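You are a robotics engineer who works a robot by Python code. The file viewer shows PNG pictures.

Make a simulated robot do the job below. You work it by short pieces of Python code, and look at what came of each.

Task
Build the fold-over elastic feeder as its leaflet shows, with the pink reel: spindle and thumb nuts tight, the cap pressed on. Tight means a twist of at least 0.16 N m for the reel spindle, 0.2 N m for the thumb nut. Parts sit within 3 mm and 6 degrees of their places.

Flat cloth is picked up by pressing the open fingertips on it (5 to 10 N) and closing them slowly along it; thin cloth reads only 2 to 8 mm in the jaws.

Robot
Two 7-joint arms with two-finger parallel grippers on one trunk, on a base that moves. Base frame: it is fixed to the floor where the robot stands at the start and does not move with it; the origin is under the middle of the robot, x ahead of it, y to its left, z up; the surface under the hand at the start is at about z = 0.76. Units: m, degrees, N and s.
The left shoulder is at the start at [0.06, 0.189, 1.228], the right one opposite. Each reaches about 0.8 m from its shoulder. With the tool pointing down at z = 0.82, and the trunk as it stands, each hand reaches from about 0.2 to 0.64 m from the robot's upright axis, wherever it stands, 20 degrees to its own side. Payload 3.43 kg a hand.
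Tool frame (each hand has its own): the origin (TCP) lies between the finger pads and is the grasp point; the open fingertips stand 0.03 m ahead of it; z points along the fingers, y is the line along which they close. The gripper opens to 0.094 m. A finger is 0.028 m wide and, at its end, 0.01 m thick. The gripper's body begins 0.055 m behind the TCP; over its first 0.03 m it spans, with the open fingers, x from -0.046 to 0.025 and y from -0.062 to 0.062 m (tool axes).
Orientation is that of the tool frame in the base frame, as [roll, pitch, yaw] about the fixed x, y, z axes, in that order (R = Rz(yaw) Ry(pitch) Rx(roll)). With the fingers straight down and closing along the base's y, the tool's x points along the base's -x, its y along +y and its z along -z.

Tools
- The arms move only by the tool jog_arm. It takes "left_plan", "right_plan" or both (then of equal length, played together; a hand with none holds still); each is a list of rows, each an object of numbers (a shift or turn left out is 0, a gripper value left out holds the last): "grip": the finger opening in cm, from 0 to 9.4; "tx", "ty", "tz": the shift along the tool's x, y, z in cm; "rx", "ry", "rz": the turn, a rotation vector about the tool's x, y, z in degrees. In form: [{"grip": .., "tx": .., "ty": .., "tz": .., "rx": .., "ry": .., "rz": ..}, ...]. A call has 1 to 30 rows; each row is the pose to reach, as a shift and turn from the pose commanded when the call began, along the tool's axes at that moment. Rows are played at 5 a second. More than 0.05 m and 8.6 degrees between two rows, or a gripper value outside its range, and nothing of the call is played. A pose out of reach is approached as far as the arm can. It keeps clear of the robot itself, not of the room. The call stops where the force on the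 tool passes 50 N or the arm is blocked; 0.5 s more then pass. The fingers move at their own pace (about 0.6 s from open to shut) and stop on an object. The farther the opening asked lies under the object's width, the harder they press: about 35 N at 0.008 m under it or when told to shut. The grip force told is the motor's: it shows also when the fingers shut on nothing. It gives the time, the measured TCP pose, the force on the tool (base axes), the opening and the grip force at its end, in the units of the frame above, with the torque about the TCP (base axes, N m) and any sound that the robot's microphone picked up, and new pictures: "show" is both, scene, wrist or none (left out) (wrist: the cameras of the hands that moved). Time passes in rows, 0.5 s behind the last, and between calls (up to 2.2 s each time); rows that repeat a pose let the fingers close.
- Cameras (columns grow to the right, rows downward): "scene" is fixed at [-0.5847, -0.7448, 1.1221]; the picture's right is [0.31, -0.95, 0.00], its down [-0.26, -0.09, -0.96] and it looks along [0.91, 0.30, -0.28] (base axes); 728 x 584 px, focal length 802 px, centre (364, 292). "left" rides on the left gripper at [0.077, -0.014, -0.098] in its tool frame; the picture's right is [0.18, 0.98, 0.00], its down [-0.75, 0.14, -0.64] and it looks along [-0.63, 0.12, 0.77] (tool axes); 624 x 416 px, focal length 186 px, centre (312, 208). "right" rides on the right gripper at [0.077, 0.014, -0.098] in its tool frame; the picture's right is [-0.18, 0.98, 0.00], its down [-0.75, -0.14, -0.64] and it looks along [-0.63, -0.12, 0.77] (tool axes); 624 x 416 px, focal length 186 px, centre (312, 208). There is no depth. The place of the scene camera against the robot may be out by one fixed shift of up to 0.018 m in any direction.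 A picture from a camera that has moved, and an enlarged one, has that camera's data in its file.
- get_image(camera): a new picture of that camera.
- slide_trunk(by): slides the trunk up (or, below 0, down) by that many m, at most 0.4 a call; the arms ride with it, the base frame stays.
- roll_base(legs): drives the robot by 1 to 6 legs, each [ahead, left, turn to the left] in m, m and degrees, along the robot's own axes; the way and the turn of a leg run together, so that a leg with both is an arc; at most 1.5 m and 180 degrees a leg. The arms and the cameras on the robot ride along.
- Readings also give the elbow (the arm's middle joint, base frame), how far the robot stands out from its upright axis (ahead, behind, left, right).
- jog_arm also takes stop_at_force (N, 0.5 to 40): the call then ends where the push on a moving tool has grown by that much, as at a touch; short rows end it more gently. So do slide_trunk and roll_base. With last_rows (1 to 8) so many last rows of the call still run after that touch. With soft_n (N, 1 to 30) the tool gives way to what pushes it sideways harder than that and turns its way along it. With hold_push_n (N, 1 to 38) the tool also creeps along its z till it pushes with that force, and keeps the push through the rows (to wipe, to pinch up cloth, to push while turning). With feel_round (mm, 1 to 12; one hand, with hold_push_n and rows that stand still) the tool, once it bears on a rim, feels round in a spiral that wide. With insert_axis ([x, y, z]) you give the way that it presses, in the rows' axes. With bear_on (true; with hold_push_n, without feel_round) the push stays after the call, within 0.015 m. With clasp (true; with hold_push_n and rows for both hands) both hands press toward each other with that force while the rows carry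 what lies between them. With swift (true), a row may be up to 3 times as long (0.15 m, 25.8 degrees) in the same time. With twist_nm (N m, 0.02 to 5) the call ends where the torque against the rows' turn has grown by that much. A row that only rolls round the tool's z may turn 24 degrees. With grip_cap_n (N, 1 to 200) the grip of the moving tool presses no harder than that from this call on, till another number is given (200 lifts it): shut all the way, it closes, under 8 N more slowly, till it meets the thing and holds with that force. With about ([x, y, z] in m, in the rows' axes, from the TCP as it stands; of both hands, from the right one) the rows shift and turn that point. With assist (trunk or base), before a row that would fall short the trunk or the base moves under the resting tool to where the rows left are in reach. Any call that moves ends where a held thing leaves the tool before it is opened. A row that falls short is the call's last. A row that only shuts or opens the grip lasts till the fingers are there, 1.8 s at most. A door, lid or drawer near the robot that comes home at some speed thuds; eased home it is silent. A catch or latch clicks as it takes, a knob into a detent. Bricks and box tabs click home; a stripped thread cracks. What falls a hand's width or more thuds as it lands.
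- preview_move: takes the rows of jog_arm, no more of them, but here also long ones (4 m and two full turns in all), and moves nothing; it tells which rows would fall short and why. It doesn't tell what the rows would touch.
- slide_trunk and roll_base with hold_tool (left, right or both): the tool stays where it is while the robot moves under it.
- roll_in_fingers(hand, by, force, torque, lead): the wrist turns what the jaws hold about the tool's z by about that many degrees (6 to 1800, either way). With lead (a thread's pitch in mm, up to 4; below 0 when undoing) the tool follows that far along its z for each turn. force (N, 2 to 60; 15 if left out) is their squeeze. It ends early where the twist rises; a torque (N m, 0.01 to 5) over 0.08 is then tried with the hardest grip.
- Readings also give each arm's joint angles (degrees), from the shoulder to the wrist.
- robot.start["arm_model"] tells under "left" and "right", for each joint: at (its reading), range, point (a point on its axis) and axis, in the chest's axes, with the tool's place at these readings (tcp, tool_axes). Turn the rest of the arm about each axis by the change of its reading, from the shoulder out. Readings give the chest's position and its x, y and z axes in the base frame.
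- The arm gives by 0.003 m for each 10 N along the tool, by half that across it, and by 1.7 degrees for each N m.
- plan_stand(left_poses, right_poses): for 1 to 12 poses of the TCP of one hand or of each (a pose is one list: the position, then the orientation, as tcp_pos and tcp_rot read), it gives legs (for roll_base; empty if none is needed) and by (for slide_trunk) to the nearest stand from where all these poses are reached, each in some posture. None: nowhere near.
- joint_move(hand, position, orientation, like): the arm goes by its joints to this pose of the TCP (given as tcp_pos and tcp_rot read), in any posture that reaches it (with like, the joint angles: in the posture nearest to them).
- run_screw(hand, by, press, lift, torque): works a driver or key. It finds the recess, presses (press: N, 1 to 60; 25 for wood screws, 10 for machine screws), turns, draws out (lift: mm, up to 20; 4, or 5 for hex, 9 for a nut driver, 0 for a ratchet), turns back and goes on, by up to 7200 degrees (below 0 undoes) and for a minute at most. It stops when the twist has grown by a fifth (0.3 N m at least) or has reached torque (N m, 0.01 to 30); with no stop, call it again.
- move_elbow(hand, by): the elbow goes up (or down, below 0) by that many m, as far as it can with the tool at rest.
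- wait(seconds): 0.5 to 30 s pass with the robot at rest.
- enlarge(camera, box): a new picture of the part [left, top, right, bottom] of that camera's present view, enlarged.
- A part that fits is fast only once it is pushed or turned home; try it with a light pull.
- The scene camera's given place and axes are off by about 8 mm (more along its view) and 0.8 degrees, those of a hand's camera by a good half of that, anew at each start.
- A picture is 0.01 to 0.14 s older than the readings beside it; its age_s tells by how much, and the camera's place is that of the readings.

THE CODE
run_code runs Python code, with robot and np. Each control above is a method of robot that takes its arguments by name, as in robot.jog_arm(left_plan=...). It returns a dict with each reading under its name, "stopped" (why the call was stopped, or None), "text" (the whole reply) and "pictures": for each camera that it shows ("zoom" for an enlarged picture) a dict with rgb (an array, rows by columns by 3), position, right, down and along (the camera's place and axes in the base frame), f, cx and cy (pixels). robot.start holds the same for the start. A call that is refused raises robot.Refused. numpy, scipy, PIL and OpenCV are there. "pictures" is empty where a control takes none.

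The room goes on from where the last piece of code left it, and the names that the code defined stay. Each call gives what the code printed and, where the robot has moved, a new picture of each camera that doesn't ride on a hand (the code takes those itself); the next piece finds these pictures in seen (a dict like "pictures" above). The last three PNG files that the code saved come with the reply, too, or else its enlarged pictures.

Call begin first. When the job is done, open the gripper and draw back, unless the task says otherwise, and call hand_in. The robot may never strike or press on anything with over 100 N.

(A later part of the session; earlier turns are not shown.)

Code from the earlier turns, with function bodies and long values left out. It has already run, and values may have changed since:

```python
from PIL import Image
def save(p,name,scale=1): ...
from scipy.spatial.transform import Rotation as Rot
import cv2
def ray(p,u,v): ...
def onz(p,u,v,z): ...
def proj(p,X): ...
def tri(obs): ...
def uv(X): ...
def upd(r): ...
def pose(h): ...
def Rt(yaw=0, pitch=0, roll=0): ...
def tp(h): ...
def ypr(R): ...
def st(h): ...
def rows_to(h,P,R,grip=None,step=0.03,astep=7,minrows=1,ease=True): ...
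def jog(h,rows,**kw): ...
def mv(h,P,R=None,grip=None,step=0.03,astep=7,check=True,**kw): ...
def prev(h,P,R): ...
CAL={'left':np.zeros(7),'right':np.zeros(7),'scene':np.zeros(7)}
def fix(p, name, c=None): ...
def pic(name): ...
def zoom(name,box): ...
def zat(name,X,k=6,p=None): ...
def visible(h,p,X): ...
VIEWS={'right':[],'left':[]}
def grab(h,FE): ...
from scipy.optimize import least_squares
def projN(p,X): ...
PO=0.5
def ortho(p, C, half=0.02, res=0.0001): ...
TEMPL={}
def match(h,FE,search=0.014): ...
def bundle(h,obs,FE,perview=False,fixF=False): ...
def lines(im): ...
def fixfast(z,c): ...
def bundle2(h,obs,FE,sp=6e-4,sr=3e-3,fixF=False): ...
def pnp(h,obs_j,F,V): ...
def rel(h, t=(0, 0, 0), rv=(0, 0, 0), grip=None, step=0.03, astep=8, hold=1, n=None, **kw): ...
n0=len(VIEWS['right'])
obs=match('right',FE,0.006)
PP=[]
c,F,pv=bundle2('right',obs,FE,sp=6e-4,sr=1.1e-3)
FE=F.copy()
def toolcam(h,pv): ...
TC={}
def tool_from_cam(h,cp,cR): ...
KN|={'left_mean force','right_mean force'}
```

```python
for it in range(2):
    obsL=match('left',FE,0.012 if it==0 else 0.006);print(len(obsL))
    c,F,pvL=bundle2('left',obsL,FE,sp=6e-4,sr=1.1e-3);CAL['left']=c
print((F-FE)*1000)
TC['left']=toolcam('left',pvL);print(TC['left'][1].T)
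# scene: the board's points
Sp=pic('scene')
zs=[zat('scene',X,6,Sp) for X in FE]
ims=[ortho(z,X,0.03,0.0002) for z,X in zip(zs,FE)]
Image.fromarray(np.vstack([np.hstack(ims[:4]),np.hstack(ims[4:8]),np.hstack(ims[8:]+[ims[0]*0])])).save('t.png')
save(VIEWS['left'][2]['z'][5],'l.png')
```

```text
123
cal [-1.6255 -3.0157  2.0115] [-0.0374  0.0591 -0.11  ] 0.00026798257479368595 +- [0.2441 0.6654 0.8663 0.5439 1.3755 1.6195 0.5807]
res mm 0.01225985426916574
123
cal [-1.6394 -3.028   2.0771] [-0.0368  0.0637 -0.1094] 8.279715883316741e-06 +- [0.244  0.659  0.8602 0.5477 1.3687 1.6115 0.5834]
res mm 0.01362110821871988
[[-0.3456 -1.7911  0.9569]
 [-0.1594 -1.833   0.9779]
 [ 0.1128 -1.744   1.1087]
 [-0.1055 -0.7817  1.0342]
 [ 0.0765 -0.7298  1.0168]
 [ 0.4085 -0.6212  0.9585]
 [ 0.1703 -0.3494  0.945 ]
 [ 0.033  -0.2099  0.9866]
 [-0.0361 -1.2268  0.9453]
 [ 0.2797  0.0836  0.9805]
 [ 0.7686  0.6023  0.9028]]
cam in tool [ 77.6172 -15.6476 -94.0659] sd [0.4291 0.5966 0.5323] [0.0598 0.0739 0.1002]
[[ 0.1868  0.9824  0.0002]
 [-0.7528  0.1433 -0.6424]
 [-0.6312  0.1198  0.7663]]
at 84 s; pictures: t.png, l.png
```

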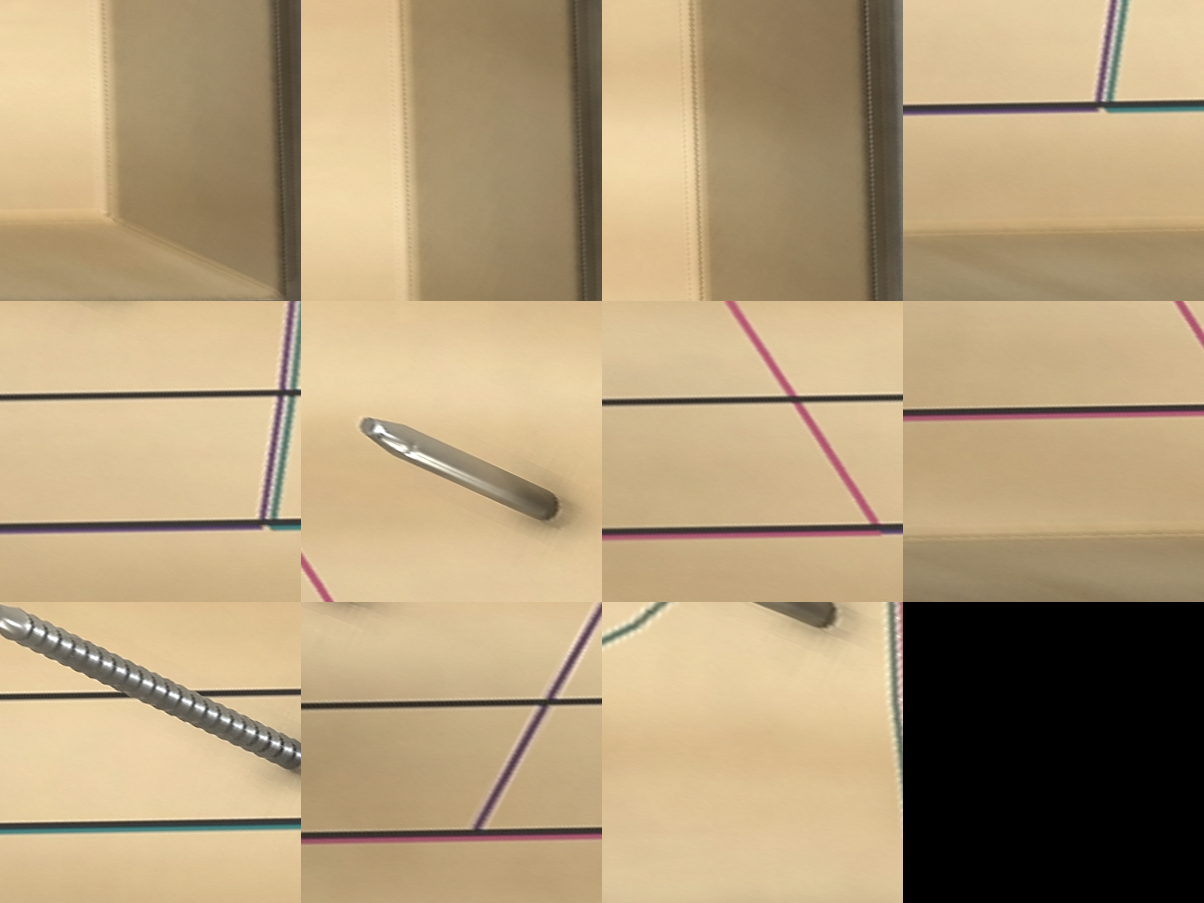

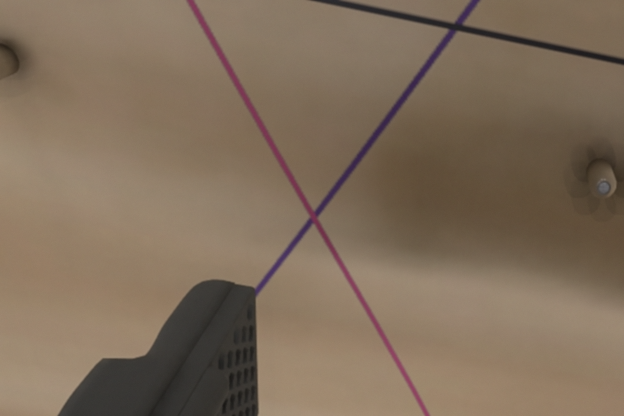

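```python
def bundle3(sets,FE,sp=6e-4,sr=1.1e-3):
    nf=len(FE);D=[];off=3*nf
    for h,ob in sets:
        nv=len(VIEWS[h]);J=np.array([o[0] for o in ob]);I=np.array([o[1] for o in ob])
        Q=np.array([[(o[3][0]-o[2]['cx'])/o[2]['raw']['f'],(o[3][1]-o[2]['cy'])/o[2]['raw']['f']] for o in ob])
        D.append((h,nv,J,I,Q,off));off+=9+6*nv
    def f(x):
        F=x[:3*nf].reshape(-1,3);out=[]
        for h,nv,J,I,Q,o in D:
            c=x[o:o+6];t=x[o+6:o+9];pv=x[o+9:o+9+6*nv].reshape(-1,6)
            PR=[fixfast(VIEWS[h][j]['p'],c+pv[j]) for j in range(nv)]
            P0=np.array([a for a,b in PR]);R0=np.array([b for a,b in PR])
            d=np.einsum('nij,ni->nj',R0[J],F[I]-P0[J])
            out.append(((d[:,:2]/d[:,2:]-Q)*d[:,2:]*1000).ravel()/0.03)
            out.append((pv/np.array([sp]*3+[sr]*3)).ravel())
            tc=np.array([V['tcp'][0] for V in VIEWS[h]])
            out.append(((P0+R0@t)-tc).ravel()/7e-4)
        return np.concatenate(out)
    x0=[FE.ravel()]
    for h,nv,J,I,Q,o in D: x0+=[CAL[h][:6],-TC[h][1].T@TC[h][0],np.zeros(6*nv)]
    s=least_squares(f,np.concatenate(x0),loss='soft_l1',f_scale=2.5,x_scale=1e-3)
    res={}
    for h,nv,J,I,Q,o in D:
        CAL[h]=np.append(s.x[o:o+6],0);res[h]=s.x[o+9:o+9+6*nv].reshape(-1,6);print(h,CAL[h][:3]*1000,np.degrees(CAL[h][3:6]))
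        TC[h]=toolcam(h,res[h])
    return s.x[:3*nf].reshape(-1,3),res
F,PV=bundle3([('right',obs),('left',obsL)],FE);print(F);FE=F.copy()
# scene
VIEWS['scene']=[dict(p=Sp,z=dict(enumerate(zs)))]
FEs=FE+np.array([-0.018,0.04,0])
obsS=[]
for i,z in enumerate(zs):
    im=lines(ortho(z,FEs[i],0.025));res=cv2.matchTemplate(im,TEMPL[i],cv2.TM_CCOEFF_NORMED);_,mx,_,(x,y)=cv2.minMaxLoc(res);c=(res.shape[0]-1)/2
    X=FEs[i]+np.array([-(y-c)*1e-4,-(x-c)*1e-4,0]);print(i,round(mx,2),X-FE[i])
    obsS.append((0,i,z,proj(z,X),mx))
```

```text
right [-2.0017 -0.0388  0.1139] [ 0.0537 -0.0031  0.0808]
cam in tool [ 77.0325  12.5538 -97.5951] sd [0.5361 0.6026 0.7437] [0.0782 0.067  0.06  ]
left [-1.6936 -3.5741  3.2682] [-0.0475  0.0913 -0.1315]
cam in tool [ 77.2686 -15.6419 -92.8083] sd [0.4343 0.5327 0.5512] [0.0565 0.0732 0.1029]
[[ 0.4484 -0.2124  0.7807]
 [ 0.4724 -0.212   0.7807]
 [ 0.525  -0.2123  0.7807]
 [ 0.4482 -0.0602  0.7807]
 [ 0.4716 -0.0468  0.7807]
 [ 0.5179 -0.018   0.7807]
 [ 0.4716  0.0109  0.7807]
 [ 0.4476  0.0247  0.7807]
 [ 0.4724 -0.119   0.7807]
 [ 0.4711  0.0832  0.7807]
 [ 0.5231  0.1782  0.7808]]
0 0.53 [-0.0332  0.058   0.    ]
1 0.74 [-0.005   0.0359  0.    ]
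2 0.58 [-0.0288  0.0365  0.    ]
3 0.83 [-0.0347  0.0494  0.    ]
4 0.87 [-0.0169  0.0298  0.    ]
5 0.81 [-0.0003  0.057   0.    ]
6 0.69 [-0.0174  0.0243  0.    ]
7 0.66 [-0.0351  0.0238  0.    ]
8 0.77 [-0.0163  0.0461  0.    ]
9 0.81 [-0.0186  0.049   0.    ]
10 0.35 [-0.002   0.0281  0.    ]
at 84 s; pictures: none, as the robot has not moved
```

```python
zb=zoom('scene',[180,240,480,420]);save(zb,'t.png',2)
print([np.round(proj(zb,X)*2) for X in FE])
```

```text
[array([755., 858.]), array([849., 839.]), array([1050.,  798.]), array([494., 654.]), array([557., 625.]), array([671., 568.]), array([474., 563.]), array([374., 562.]), array([676., 710.]), array([379., 494.]), array([426., 391.])]
at 84 s; pictures: t.png
```

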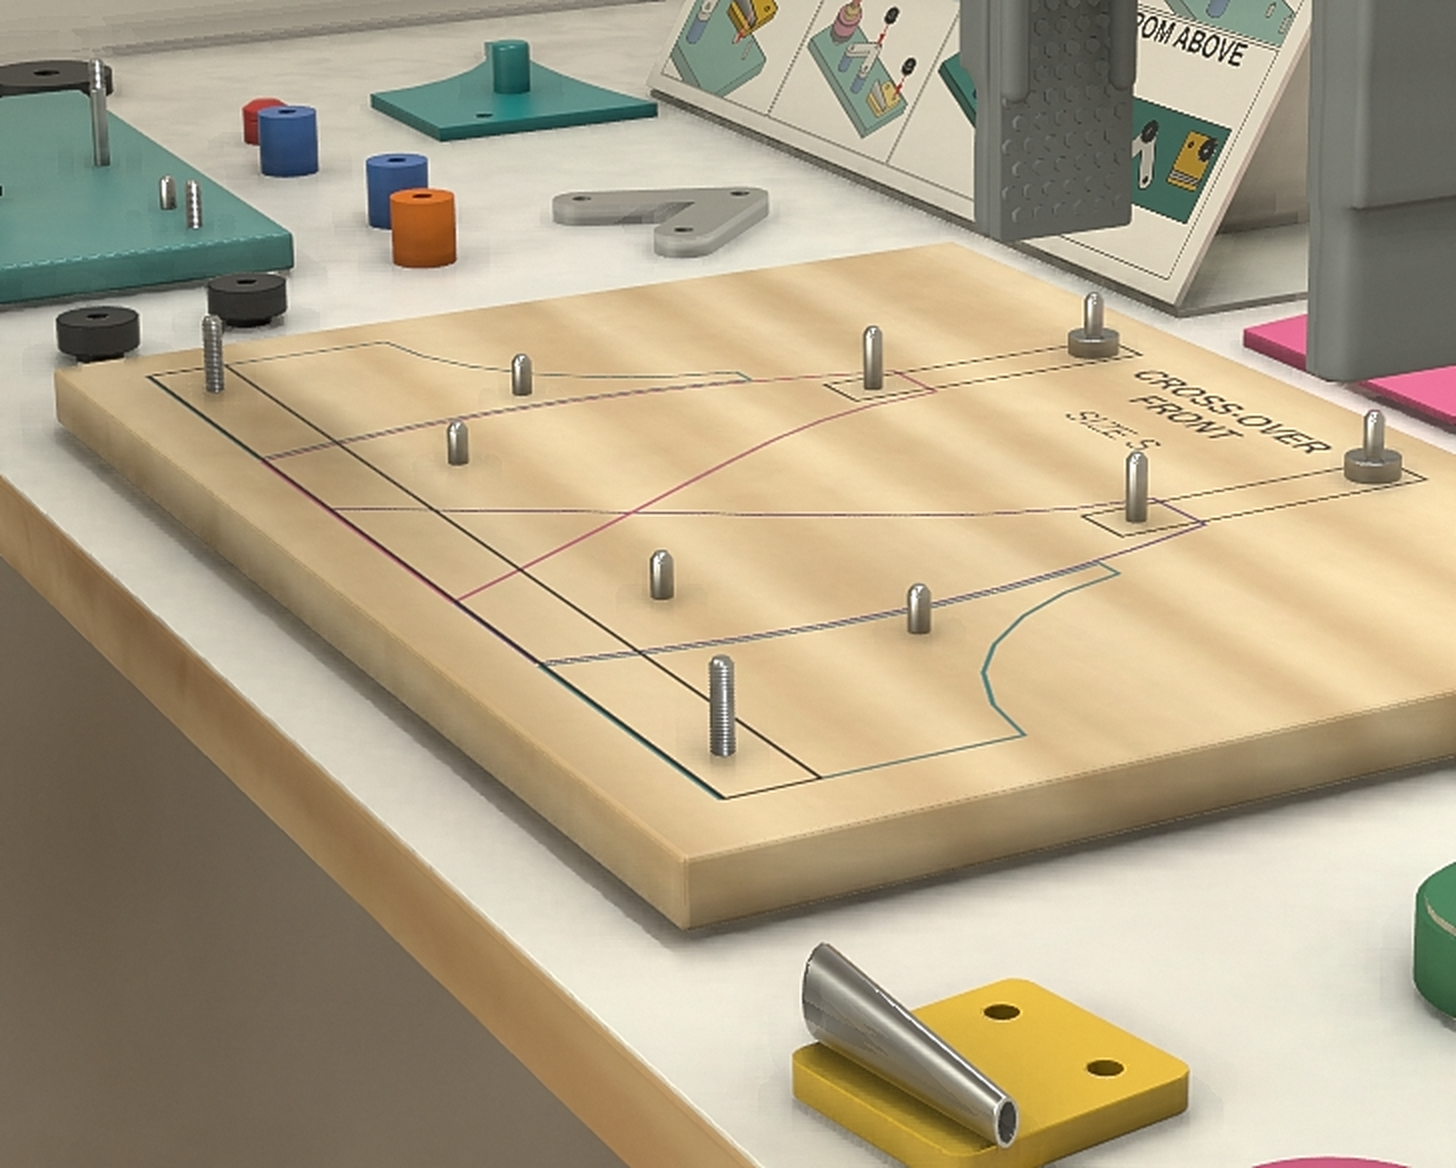

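```python
man={0:(722,798),1:(821,778),2:(1025,734),3:(458,600),4:(520,571),5:(631,513),6:(436,509),8:(640,651),9:(337,444),10:(388,343)}
def fitscene(ob):
    def f(c):
        c=np.append(c,0);return np.concatenate([(proj(fix(z,'scene',c),X)-q)/z['f']*1500 for z,q,X in ob]+[c[:3]/0.05*0.1])
    s=least_squares(f,CAL['scene'][:6],x_scale=1e-3,loss='soft_l1',f_scale=0.2);CAL['scene']=np.append(s.x,0);print(s.x[:3]*1000,np.degrees(s.x[3:]),np.std(s.fun))
fitscene([(zb,np.array(q)/2,FE[i]) for i,q in man.items()])
SOB=[]
for i,z in enumerate(zs):
    z=fix(z,'scene')
    im=lines(ortho(z,FE[i],0.012));res=cv2.matchTemplate(im,TEMPL[i],cv2.TM_CCOEFF_NORMED);_,mx,_,(x,y)=cv2.minMaxLoc(res);c=(res.shape[0]-1)/2
    X=FE[i]+np.array([-(y-c)*1e-4,-(x-c)*1e-4,0]);print(i,round(mx,2),X-FE[i])
    if mx>0.8: SOB.append((z,proj(z,X),FE[i]))
fitscene(SOB)
Sp=pic('scene');print(Sp['position'])
for nm,(u,v,z) in dict(corner=(97,232,.76),boardfoot=(180+690/1456*300,240+929/1456*300,.76),spindle=(523,548,.76)).items(): print(nm,onz(Sp,u,v,z))
print(onz(fix(zb,'scene'),690/2,858/2,0.7807),onz(fix(zb,'scene'),690/2,929/2,0.76),onz(fix(zb,'scene'),690/2,929/2,0.762))
```

```text
[ 3.8735 15.0013 22.9402] [-0.0924  0.2409  0.7371] 0.6071511320338996
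0 1.0 [ 0.0001 -0.0003  0.    ]
1 1.0 [-0.0003 -0.0003  0.    ]
2 1.0 [-0.0012 -0.0004  0.    ]
3 1.0 [0.0002 0.0002 0.    ]
4 1.0 [-0.0001  0.0002  0.    ]
5 0.99 [-0.0006  0.0003  0.    ]
6 0.99 [0.     0.0007 0.    ]
7 1.0 [0.0003 0.001  0.    ]
8 0.99 [-0.0001 -0.0001  0.    ]
9 0.99 [0.0001 0.0015 0.    ]
10 0.99 [-0.0004  0.0023  0.    ]
[-2.3944 10.4742 12.3323] [-0.3035  0.6496  0.5073] 0.03392763055432366
[ 0.0972 -0.9331  1.1086]
corner [0.3959 0.7647 0.76  ]
boardfoot [ 0.4001 -0.2939  0.76  ]
spindle [ 0.4454 -0.5387  0.76  ]
[ 0.4274 -0.2388  0.7807] [ 0.4312 -0.23    0.76  ] [ 0.4293 -0.234   0.762 ]
at 84 s; pictures: none, as the robot has not moved
```

```python
def look(h,P,R=None,**kw):
    mv(h,P,Rt(0) if R is None else R,**kw);st(h);return pic(h)
pL=look('left',[0.50,0.44,0.92])
save(pL,'l.png',2)
def topview(p,u0,u1,v0,v1,z,res=0.00025,grid=0.02):
    us=np.arange(u1,u0,-res);vs=np.arange(v1,v0,-res)
    X=np.zeros((len(us),len(vs),3));X[...,0]=us[:,None];X[...,1]=vs[None,:];X[...,2]=z
    q=(projN(p,X)-PO).astype(np.float32)
    im=cv2.remap(p['rgb'],q[...,0],q[...,1],cv2.INTER_CUBIC)
    if grid:
        for u in np.arange(np.ceil(u0/grid),u1/grid)*grid:
            y=int(round((u1-u)/res));cv2.line(im,(0,y),(12,y),(255,0,0),1);cv2.putText(im,'%.3f'%u,(14,y+4),0,0.4,(255,0,0),1)
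        for v in np.arange(np.ceil(v0/grid),v1/grid)*grid:
            x=int(round((v1-v)/res));cv2.line(im,(x,0),(x,12),(255,0,0),1);cv2.putText(im,'%.3f'%v,(x-18,24),0,0.4,(255,0,0),1)
    return im
zL=zoom('left',[200,30,500,230]);save(zL,'z0.png',2)
```

```text
left p [0.5026 0.4412 0.9189] ypr [-0.3  0.2 -0.2] F [ 0.1 -0.2 -0.1] T [0.03 0.03 0.04] w 0.0939 gf 0.1 q [29.9, 70.6, -1.4, 72.1, 0.6, 38.6, -30.6] stop None
at 88 s; pictures: scene, l.png, z0.png
```

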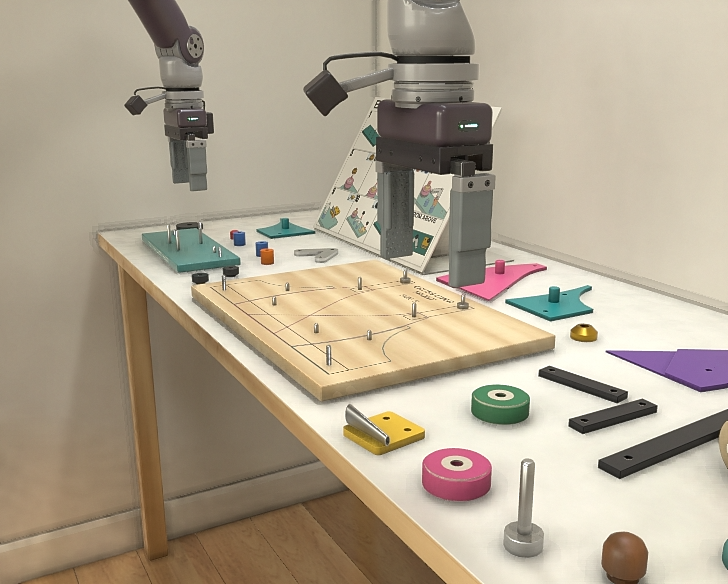

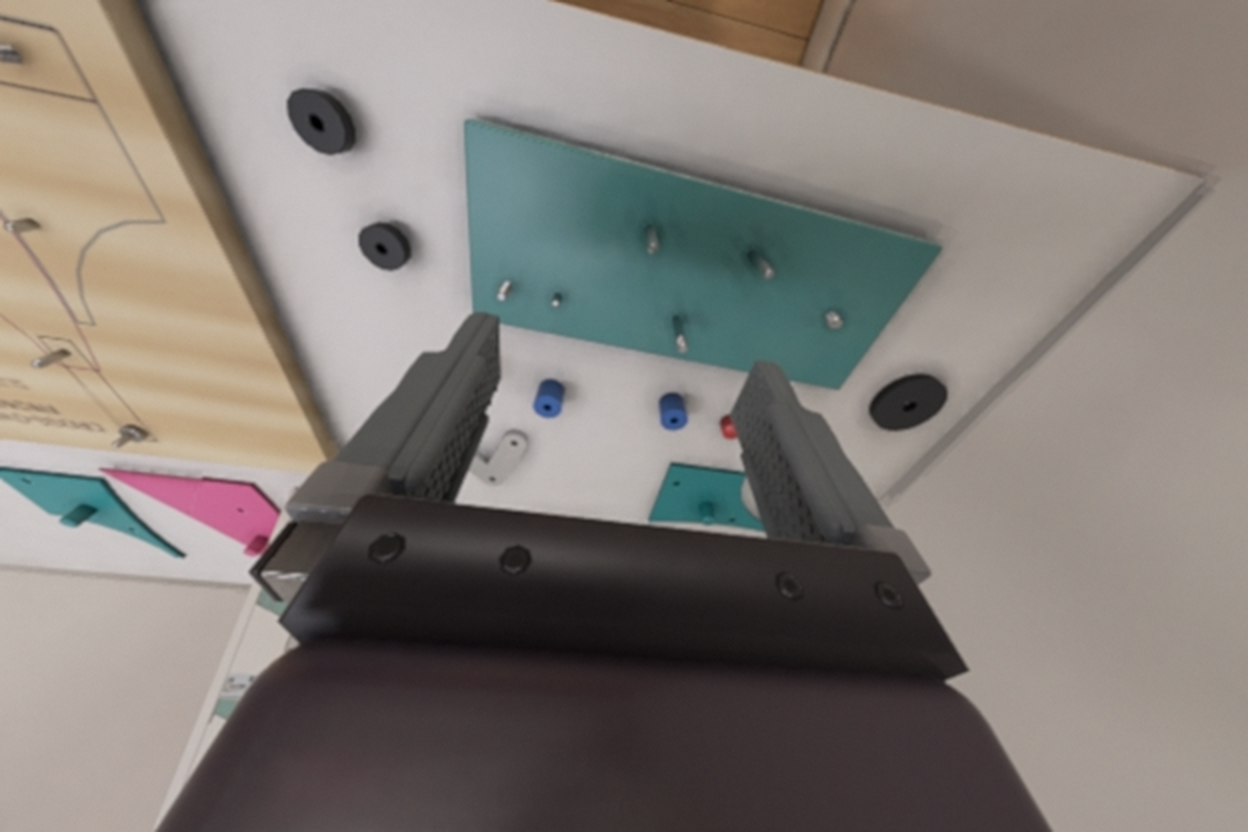

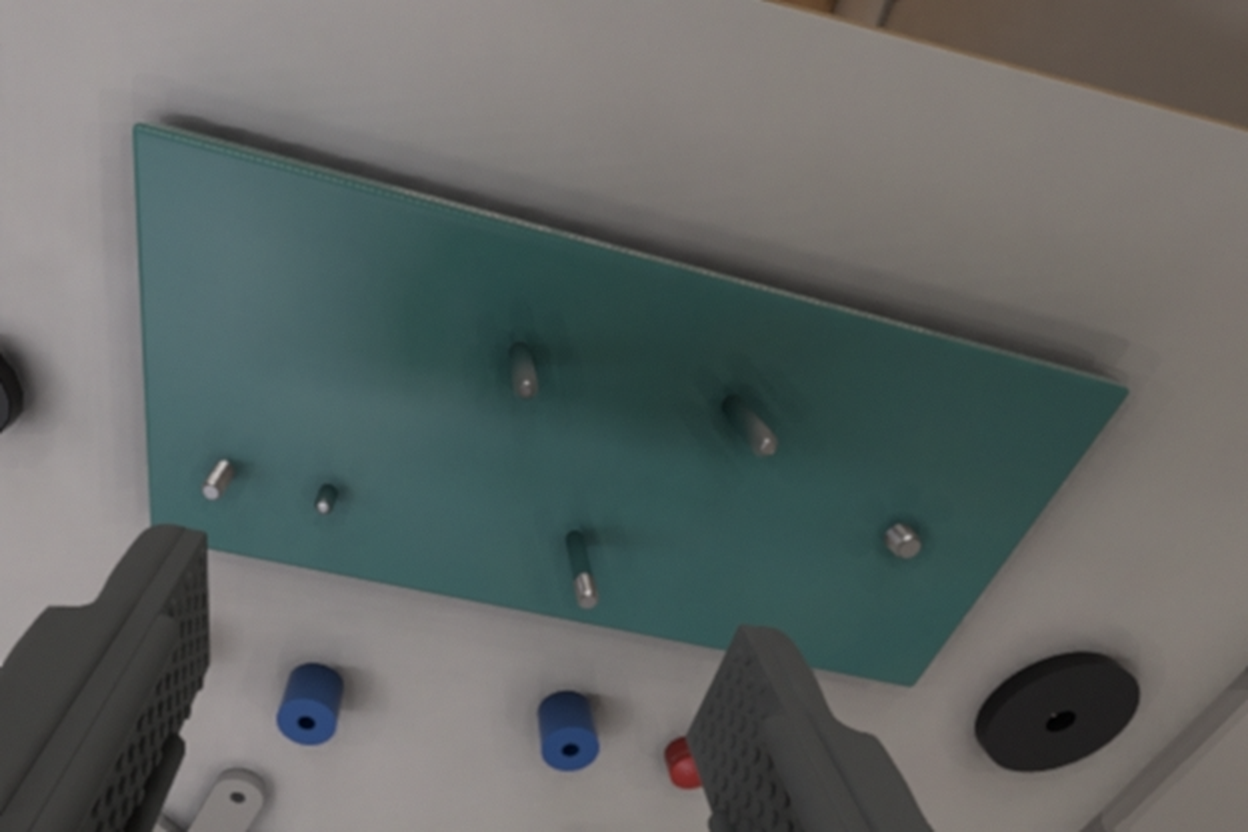

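```python
zS=zoom('scene',[120,195,270,300]);zS2=zoom('scene',[210,200,350,290])
def T2(nm,a,b,S=zS,L=zL,sl=2):
    X,e=tri([(S,a[0]/1.5,a[1]/1.5),(L,b[0]/sl,b[1]/sl)]);print(nm,X,e);return X
M={}
for nm,a,b in [('c00',(417,568),(135,124)),('c01',(160,337),(1129,390)),('c11',(555,298),(913,686)),('pinR',(418,315),(526,386)),('pinL',(353,268),(766,445)),('pinB',(581,251),(587,599)),('stud',(393,307),(905,545)),('fp',(687,428),(323,507)),('ft',(725,433),(211,492)),('disc',(506,272),(1060,720)),('blueL',(868,330),(570,749)),('blueR',(1032,402),(306,722))]:
    M[nm]=T2(nm,a,b)
M['nut1']=T2('nut1',(583,637),(316,122),L=pL);M['nut2']=T2('nut2',(807,586),(381,248),L=pL)
M['V_L']=T2('V_L',(701,481),(237,797),S=zS2)
zt=M['c00'][2]
for nm,a in [('c10',(875,513)),('pinR',(427,455)),('pinL',(362,403)),('pinB',(590,408)),('stud',(394,342)),('fp',(689,473)),('ft',(728,500))]: print(nm,onz(zS,a[0]/1.5,a[1]/1.5,zt))
print('orange',onz(zS2,445/1.5,477/1.5,M['blueR'][2]),'V',onz(zS2,864/1.5,531/1.5,M['V_L'][2]),onz(zS2,954/1.5,473/1.5,M['V_L'][2]))
```

```text
c00 [0.4453 0.3468 0.7761] [array([ 1. , -0.2]), array([ 0.1, -0.8])]
c01 [0.4551 0.6223 0.7769] [array([0.4, 0. ]), array([ 0.2, -0.2])]
c11 [0.5628 0.6193 0.7766] [array([-0.3,  0.2]), array([-0.1,  0.2])]
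pinR [0.4769 0.4479 0.8127] [array([-0.9,  0.3]), array([-0.3,  0.7])]
pinL [0.4791 0.5112 0.813 ] [array([ 0.2, -0. ]), array([ 0.1, -0.1])]
pinB [0.5278 0.4776 0.8181] [array([-0.4,  0.2]), array([-0.1,  0.3])]
stud [0.5067 0.5779 0.7878] [array([ 0.6, -0.1]), array([ 0.2, -0.3])]
fp [0.5274 0.3986 0.7887] [array([ 0.5, -0.3]), array([ 0.1, -0.3])]
ft [0.5263 0.3669 0.7941] [array([ 0.5, -0.3]), array([ 0.1, -0.4])]
disc [0.5706 0.6907 0.7705] [array([ 0.2, -0.1]), array([ 0.1, -0.1])]
blueL [0.61   0.4987 0.785 ] [array([-0.1,  0.1]), array([-0. ,  0.1])]
blueR [0.6154 0.3972 0.7852] [array([-0.1,  0.1]), array([-0. ,  0.1])]
nut1 [0.4603 0.2727 0.7752] [array([ 0.1, -0.1]), array([ 0. , -0.1])]
nut2 [0.518  0.2907 0.775 ] [array([-0.1,  0.1]), array([-0.,  0.])]
V_L [0.677  0.3676 0.7692] [array([ 0.1, -0.1]), array([ 0. , -0.1])]
c10 [0.5539 0.3435 0.7761]
pinR [0.4789 0.4549 0.7761]
pinL [0.481  0.5198 0.7761]
pinB [0.5299 0.4848 0.7761]
stud [0.5088 0.5879 0.7761]
fp [0.5288 0.4043 0.7761]
ft [0.528  0.3732 0.7761]
orange [0.6018 0.3385 0.7852] V [0.6887 0.3049 0.7692] [0.7315 0.3451 0.7692]
at 88 s; pictures: 427_zoom.png, 428_zoom.png
```

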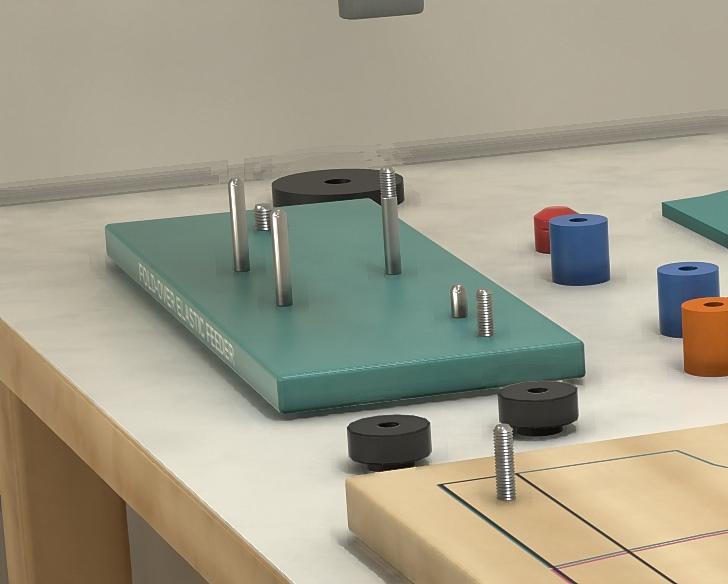

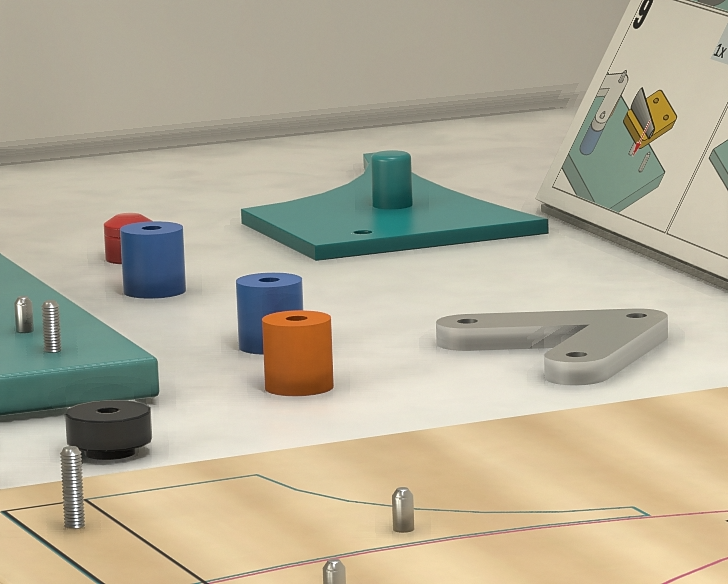

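```python
mv('left',[0.42,0.30,1.0],Rt(0))
pR=look('right',[0.44,-0.49,0.92])
save(pR,'r.png',2)
zR=zat('right',[0.445,-0.535,0.79],4,pR);save(zR,'z0.png',2)
zS3=zoom('scene',[450,450,610,578]);save(zS3,'z1.png',1.5)
```

```text
right p [ 0.4372 -0.4873  0.9189] ypr [-0.  -0.1  0.1] F [1.1 0.3 0.2] T [0.02 0.07 0.  ] w 0.0937 gf 0.0 q [38.6, 63.3, 6.1, 77.3, 0.2, 33.3, -38.6] stop None
at 92 s; pictures: scene, r.png, z0.png, z1.png
```

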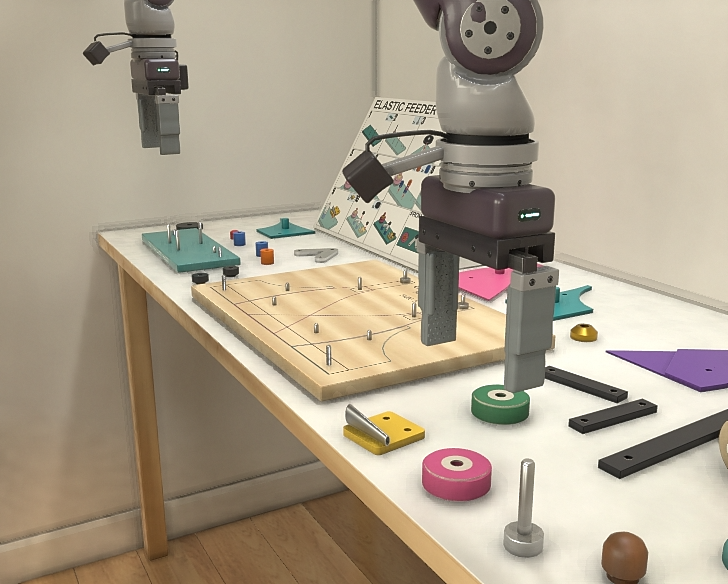

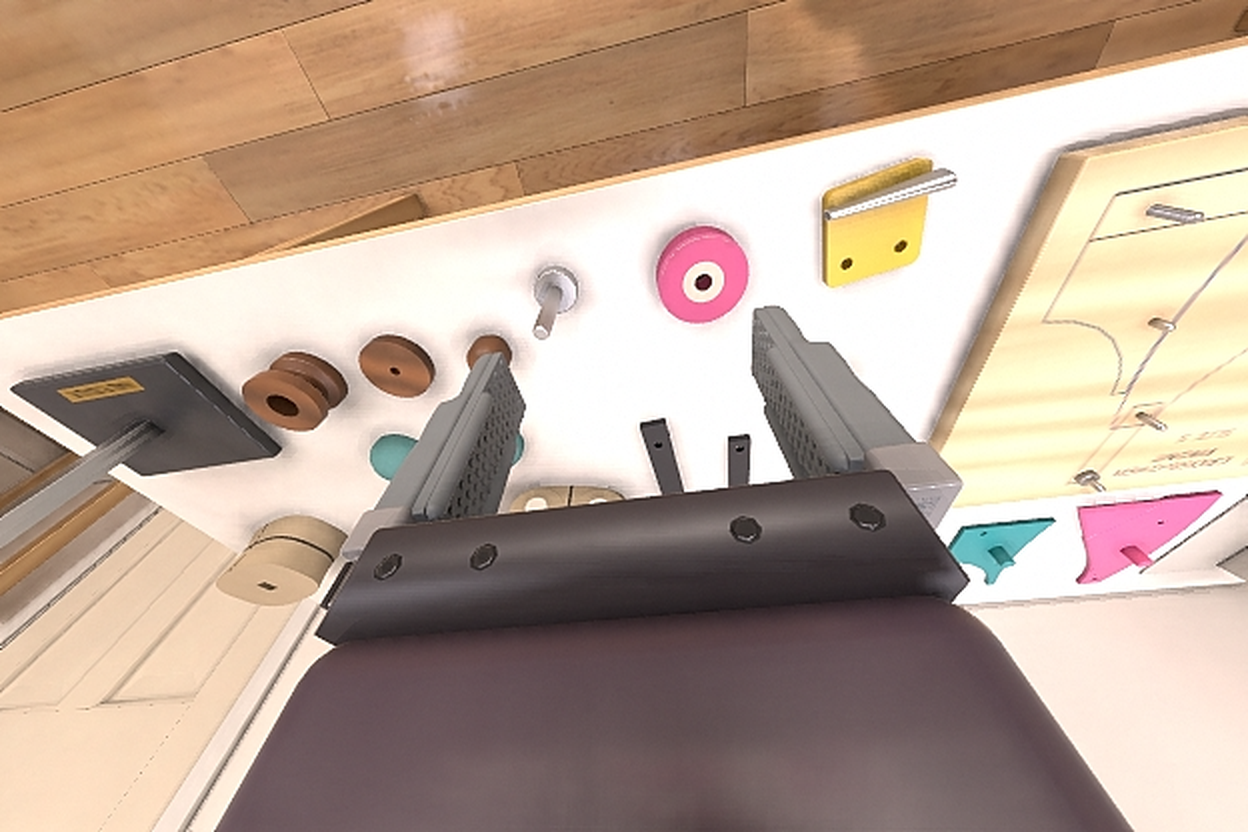

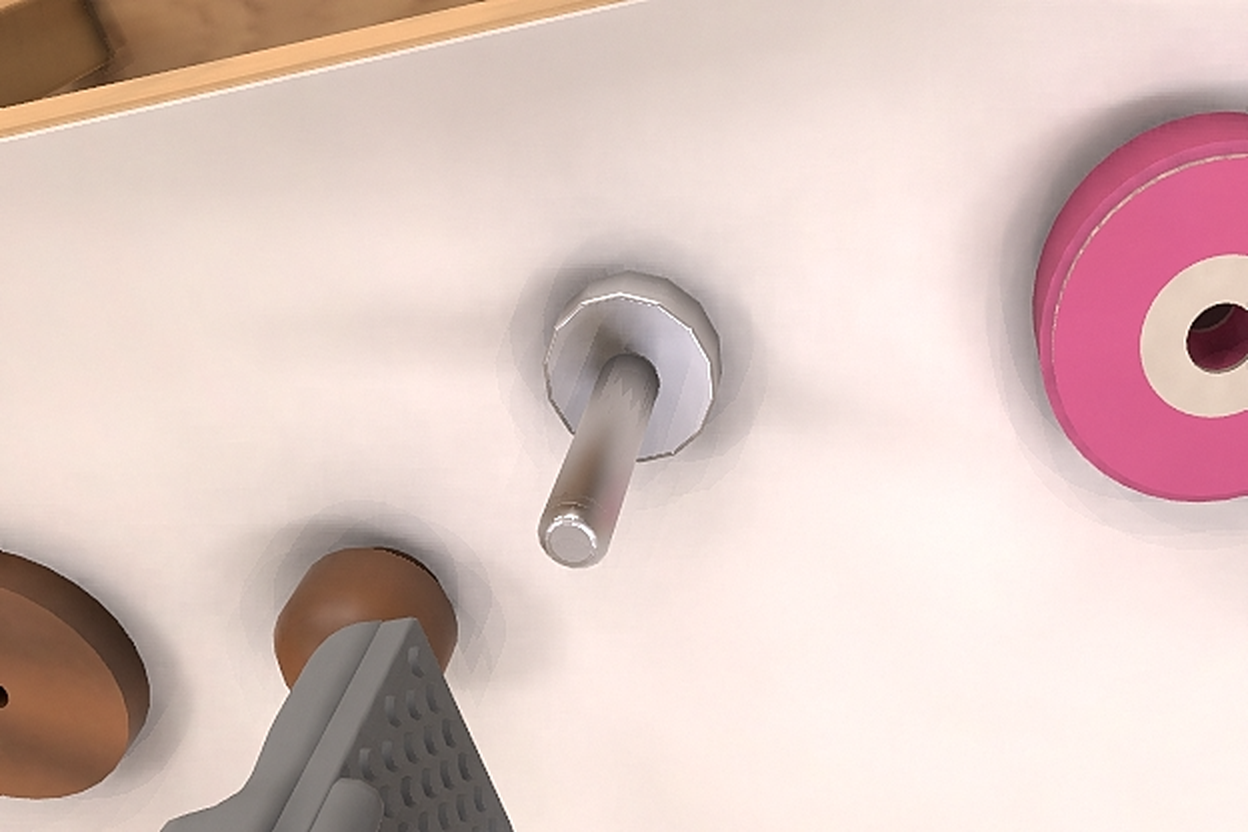

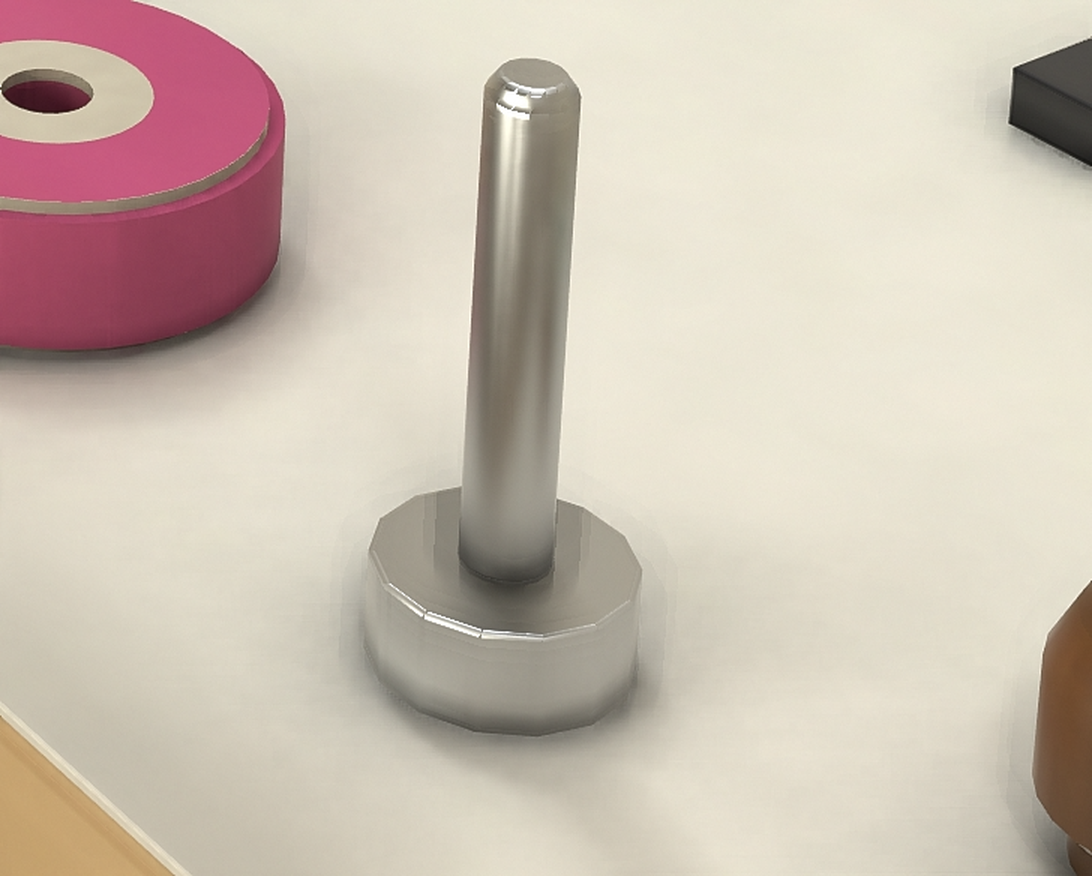

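```python
M['sp_top'],e=tri([(zS3,533/1.5,73/1.5),(zR,572/2,541/2)]);print(M['sp_top'],e)
X,e=tri([(zS3,505/1.5,560/1.5),(zR,633/2,377/2)]);print('collar top',X,e)
M['reel'],e=tri([(zS3,47/1.5,91/1.5),(pR,704/2,282/2)]);print(M['reel'],e)
def circ(C,r,n=64,R=np.eye(3)):
    a=np.linspace(0,2*np.pi,n,endpoint=False);return np.array(C)+(np.stack([np.cos(a),np.sin(a),0*a],1)*r)@R.T
def draw(p,curves,scale=2,col=(0,255,0)):
    im=cv2.resize(p['rgb'],None,fx=scale,fy=scale,interpolation=cv2.INTER_CUBIC)
    for c in curves:
        q=projN(p,np.atleast_2d(np.array(c,float)))*scale-0.5
        for a in q: cv2.circle(im,(int(round(a[0]*8)),int(round(a[1]*8))),8,col,-1,cv2.LINE_AA,3)
    return im
def sv(im,name): Image.fromarray(im).save(name)
x,y,z=M['sp_top']
cs=[circ([x,y,z],0.0032),circ([x,y,z-0.003],0.005),circ([x,y,0.7745],0.015),circ([x,y,0.7745],0.005),circ([x,y,0.7615],0.015),circ(M['reel'],0.0055),circ(M['reel'],0.028),circ(M['reel']-[0,0,0.002],0.03),circ([*M['reel'][:2],0.7615],0.03)]
sv(draw(zR,cs),'z0.png');sv(draw(zS3,cs,1.5),'z1.png')
```

```text
[ 0.4465 -0.5369  0.8303] [array([-2.6,  1.4]), array([-0.3,  1.7])]
collar top [ 0.4466 -0.5366  0.7718] [array([-3.6,  1.4]), array([-0.3,  1.9])]
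[ 0.4546 -0.44    0.7803] [array([-2. ,  0.6]), array([-0.1,  0.3])]
at 92 s; pictures: z0.png, z1.png
```

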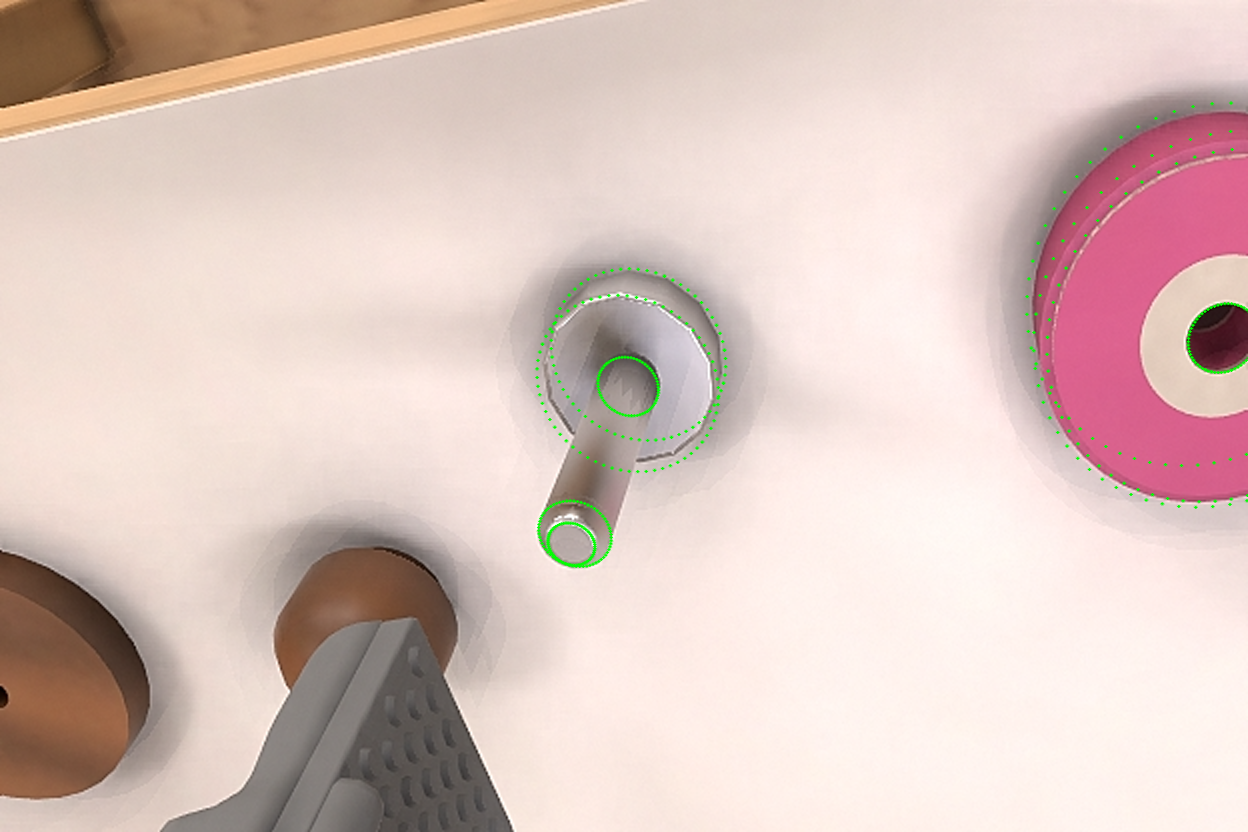

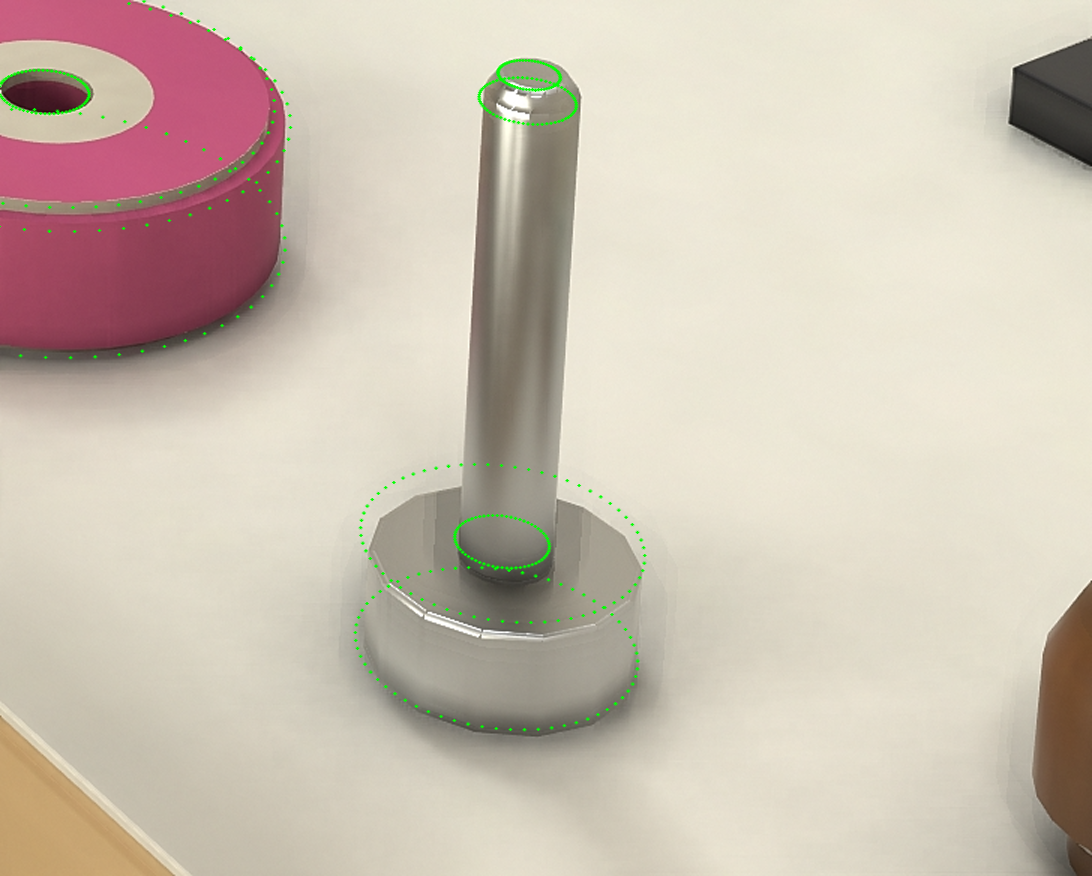

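```python
def tool(h,p=None):
    # best estimate of the tool pose: camera reading + tcp reading
    p=p or pic(h)
    P,R=tool_from_cam(h,p['position'],np.array([p['right'],p['down'],p['along']]).T)
    return 0.58*P+0.42*tp(h)[0],R
def tcam(p):
    # the same picture, with the camera given in the tool's frame
    t,R=TC[p['name']];q=dict(p);q.update(position=t,right=R[:,0],down=R[:,1],along=R[:,2]);return q
def goto(h,P,R=None,grip=None,step=0.03,astep=7,hold=2,**kw):
    p0,R0=tool(h)
    R=R0 if R is None else R
    d=R0.T@(np.array(P)-p0);rv=Rot.from_matrix(R0.T@R).as_rotvec(degrees=True)
    if np.linalg.norm(d)/step>27 or np.linalg.norm(rv)/astep>27:
        rel(h,d/2,rv/2,grip,step,astep,0,**kw);return goto(h,P,R,grip,step,astep,hold,**kw)
    return rel(h,d,rv,grip,step,astep,hold,**kw)
def shift(h,d,**kw):
    # shift in table axes
    return rel(h,tp(h)[1].T@np.array(d,float),**kw)
goto('right',[0.4465,-0.5369,0.88],Rt(0),grip=4.6);st('right')
goto('right',[0.4465,-0.5369,0.815],Rt(0),step=0.015,stop_at_force=8);st('right')
p=pic('right');z=zat('right',[0.4465,-0.5369,0.785],4,p)
x,y=0.4465,-0.5369
def spindle(x,y,z0): return [circ([x,y,z0+0.07],0.0032),circ([x,y,z0+0.067],0.005),circ([x,y,z0+0.012],0.0142),circ([x,y,z0+0.012],0.005),circ([x,y,z0],0.0142)]
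sv(draw(z,spindle(x,y,0.76)),'z0.png');print(tool('right',p))
zs_=zoom('scene',[430,400,640,568]);sv(draw(zs_,spindle(x,y,0.76),1.5),'z1.png')
```

```text
right p [ 0.4473 -0.536   0.8807] ypr [-0.   0.1  0.1] F [-0.2 -0.9  0.7] T [ 0.02  0.03 -0.01] w 0.0459 gf 0.1 q [42.2, 76.9, 1.8, 60.9, 0.3, 40.3, -42.3] stop None
right p [ 0.447  -0.5387  0.8151] ypr [-0.   0.1  0.1] F [ 0.2 -0.1 -0.1] T [-0.02  0.01  0.03] w 0.0459 gf 0.0 q [42.3, 89.4, 0.6, 49.7, 0.3, 40.1, -42.4] stop None
(array([ 0.4461, -0.538 ,  0.8151]), array([[-1.    ,  0.0008,  0.0024],
       [ 0.0008,  1.    ,  0.0007],
       [-0.0024,  0.0007, -1.    ]]))
at 96 s; pictures: scene, z0.png, z1.png
```

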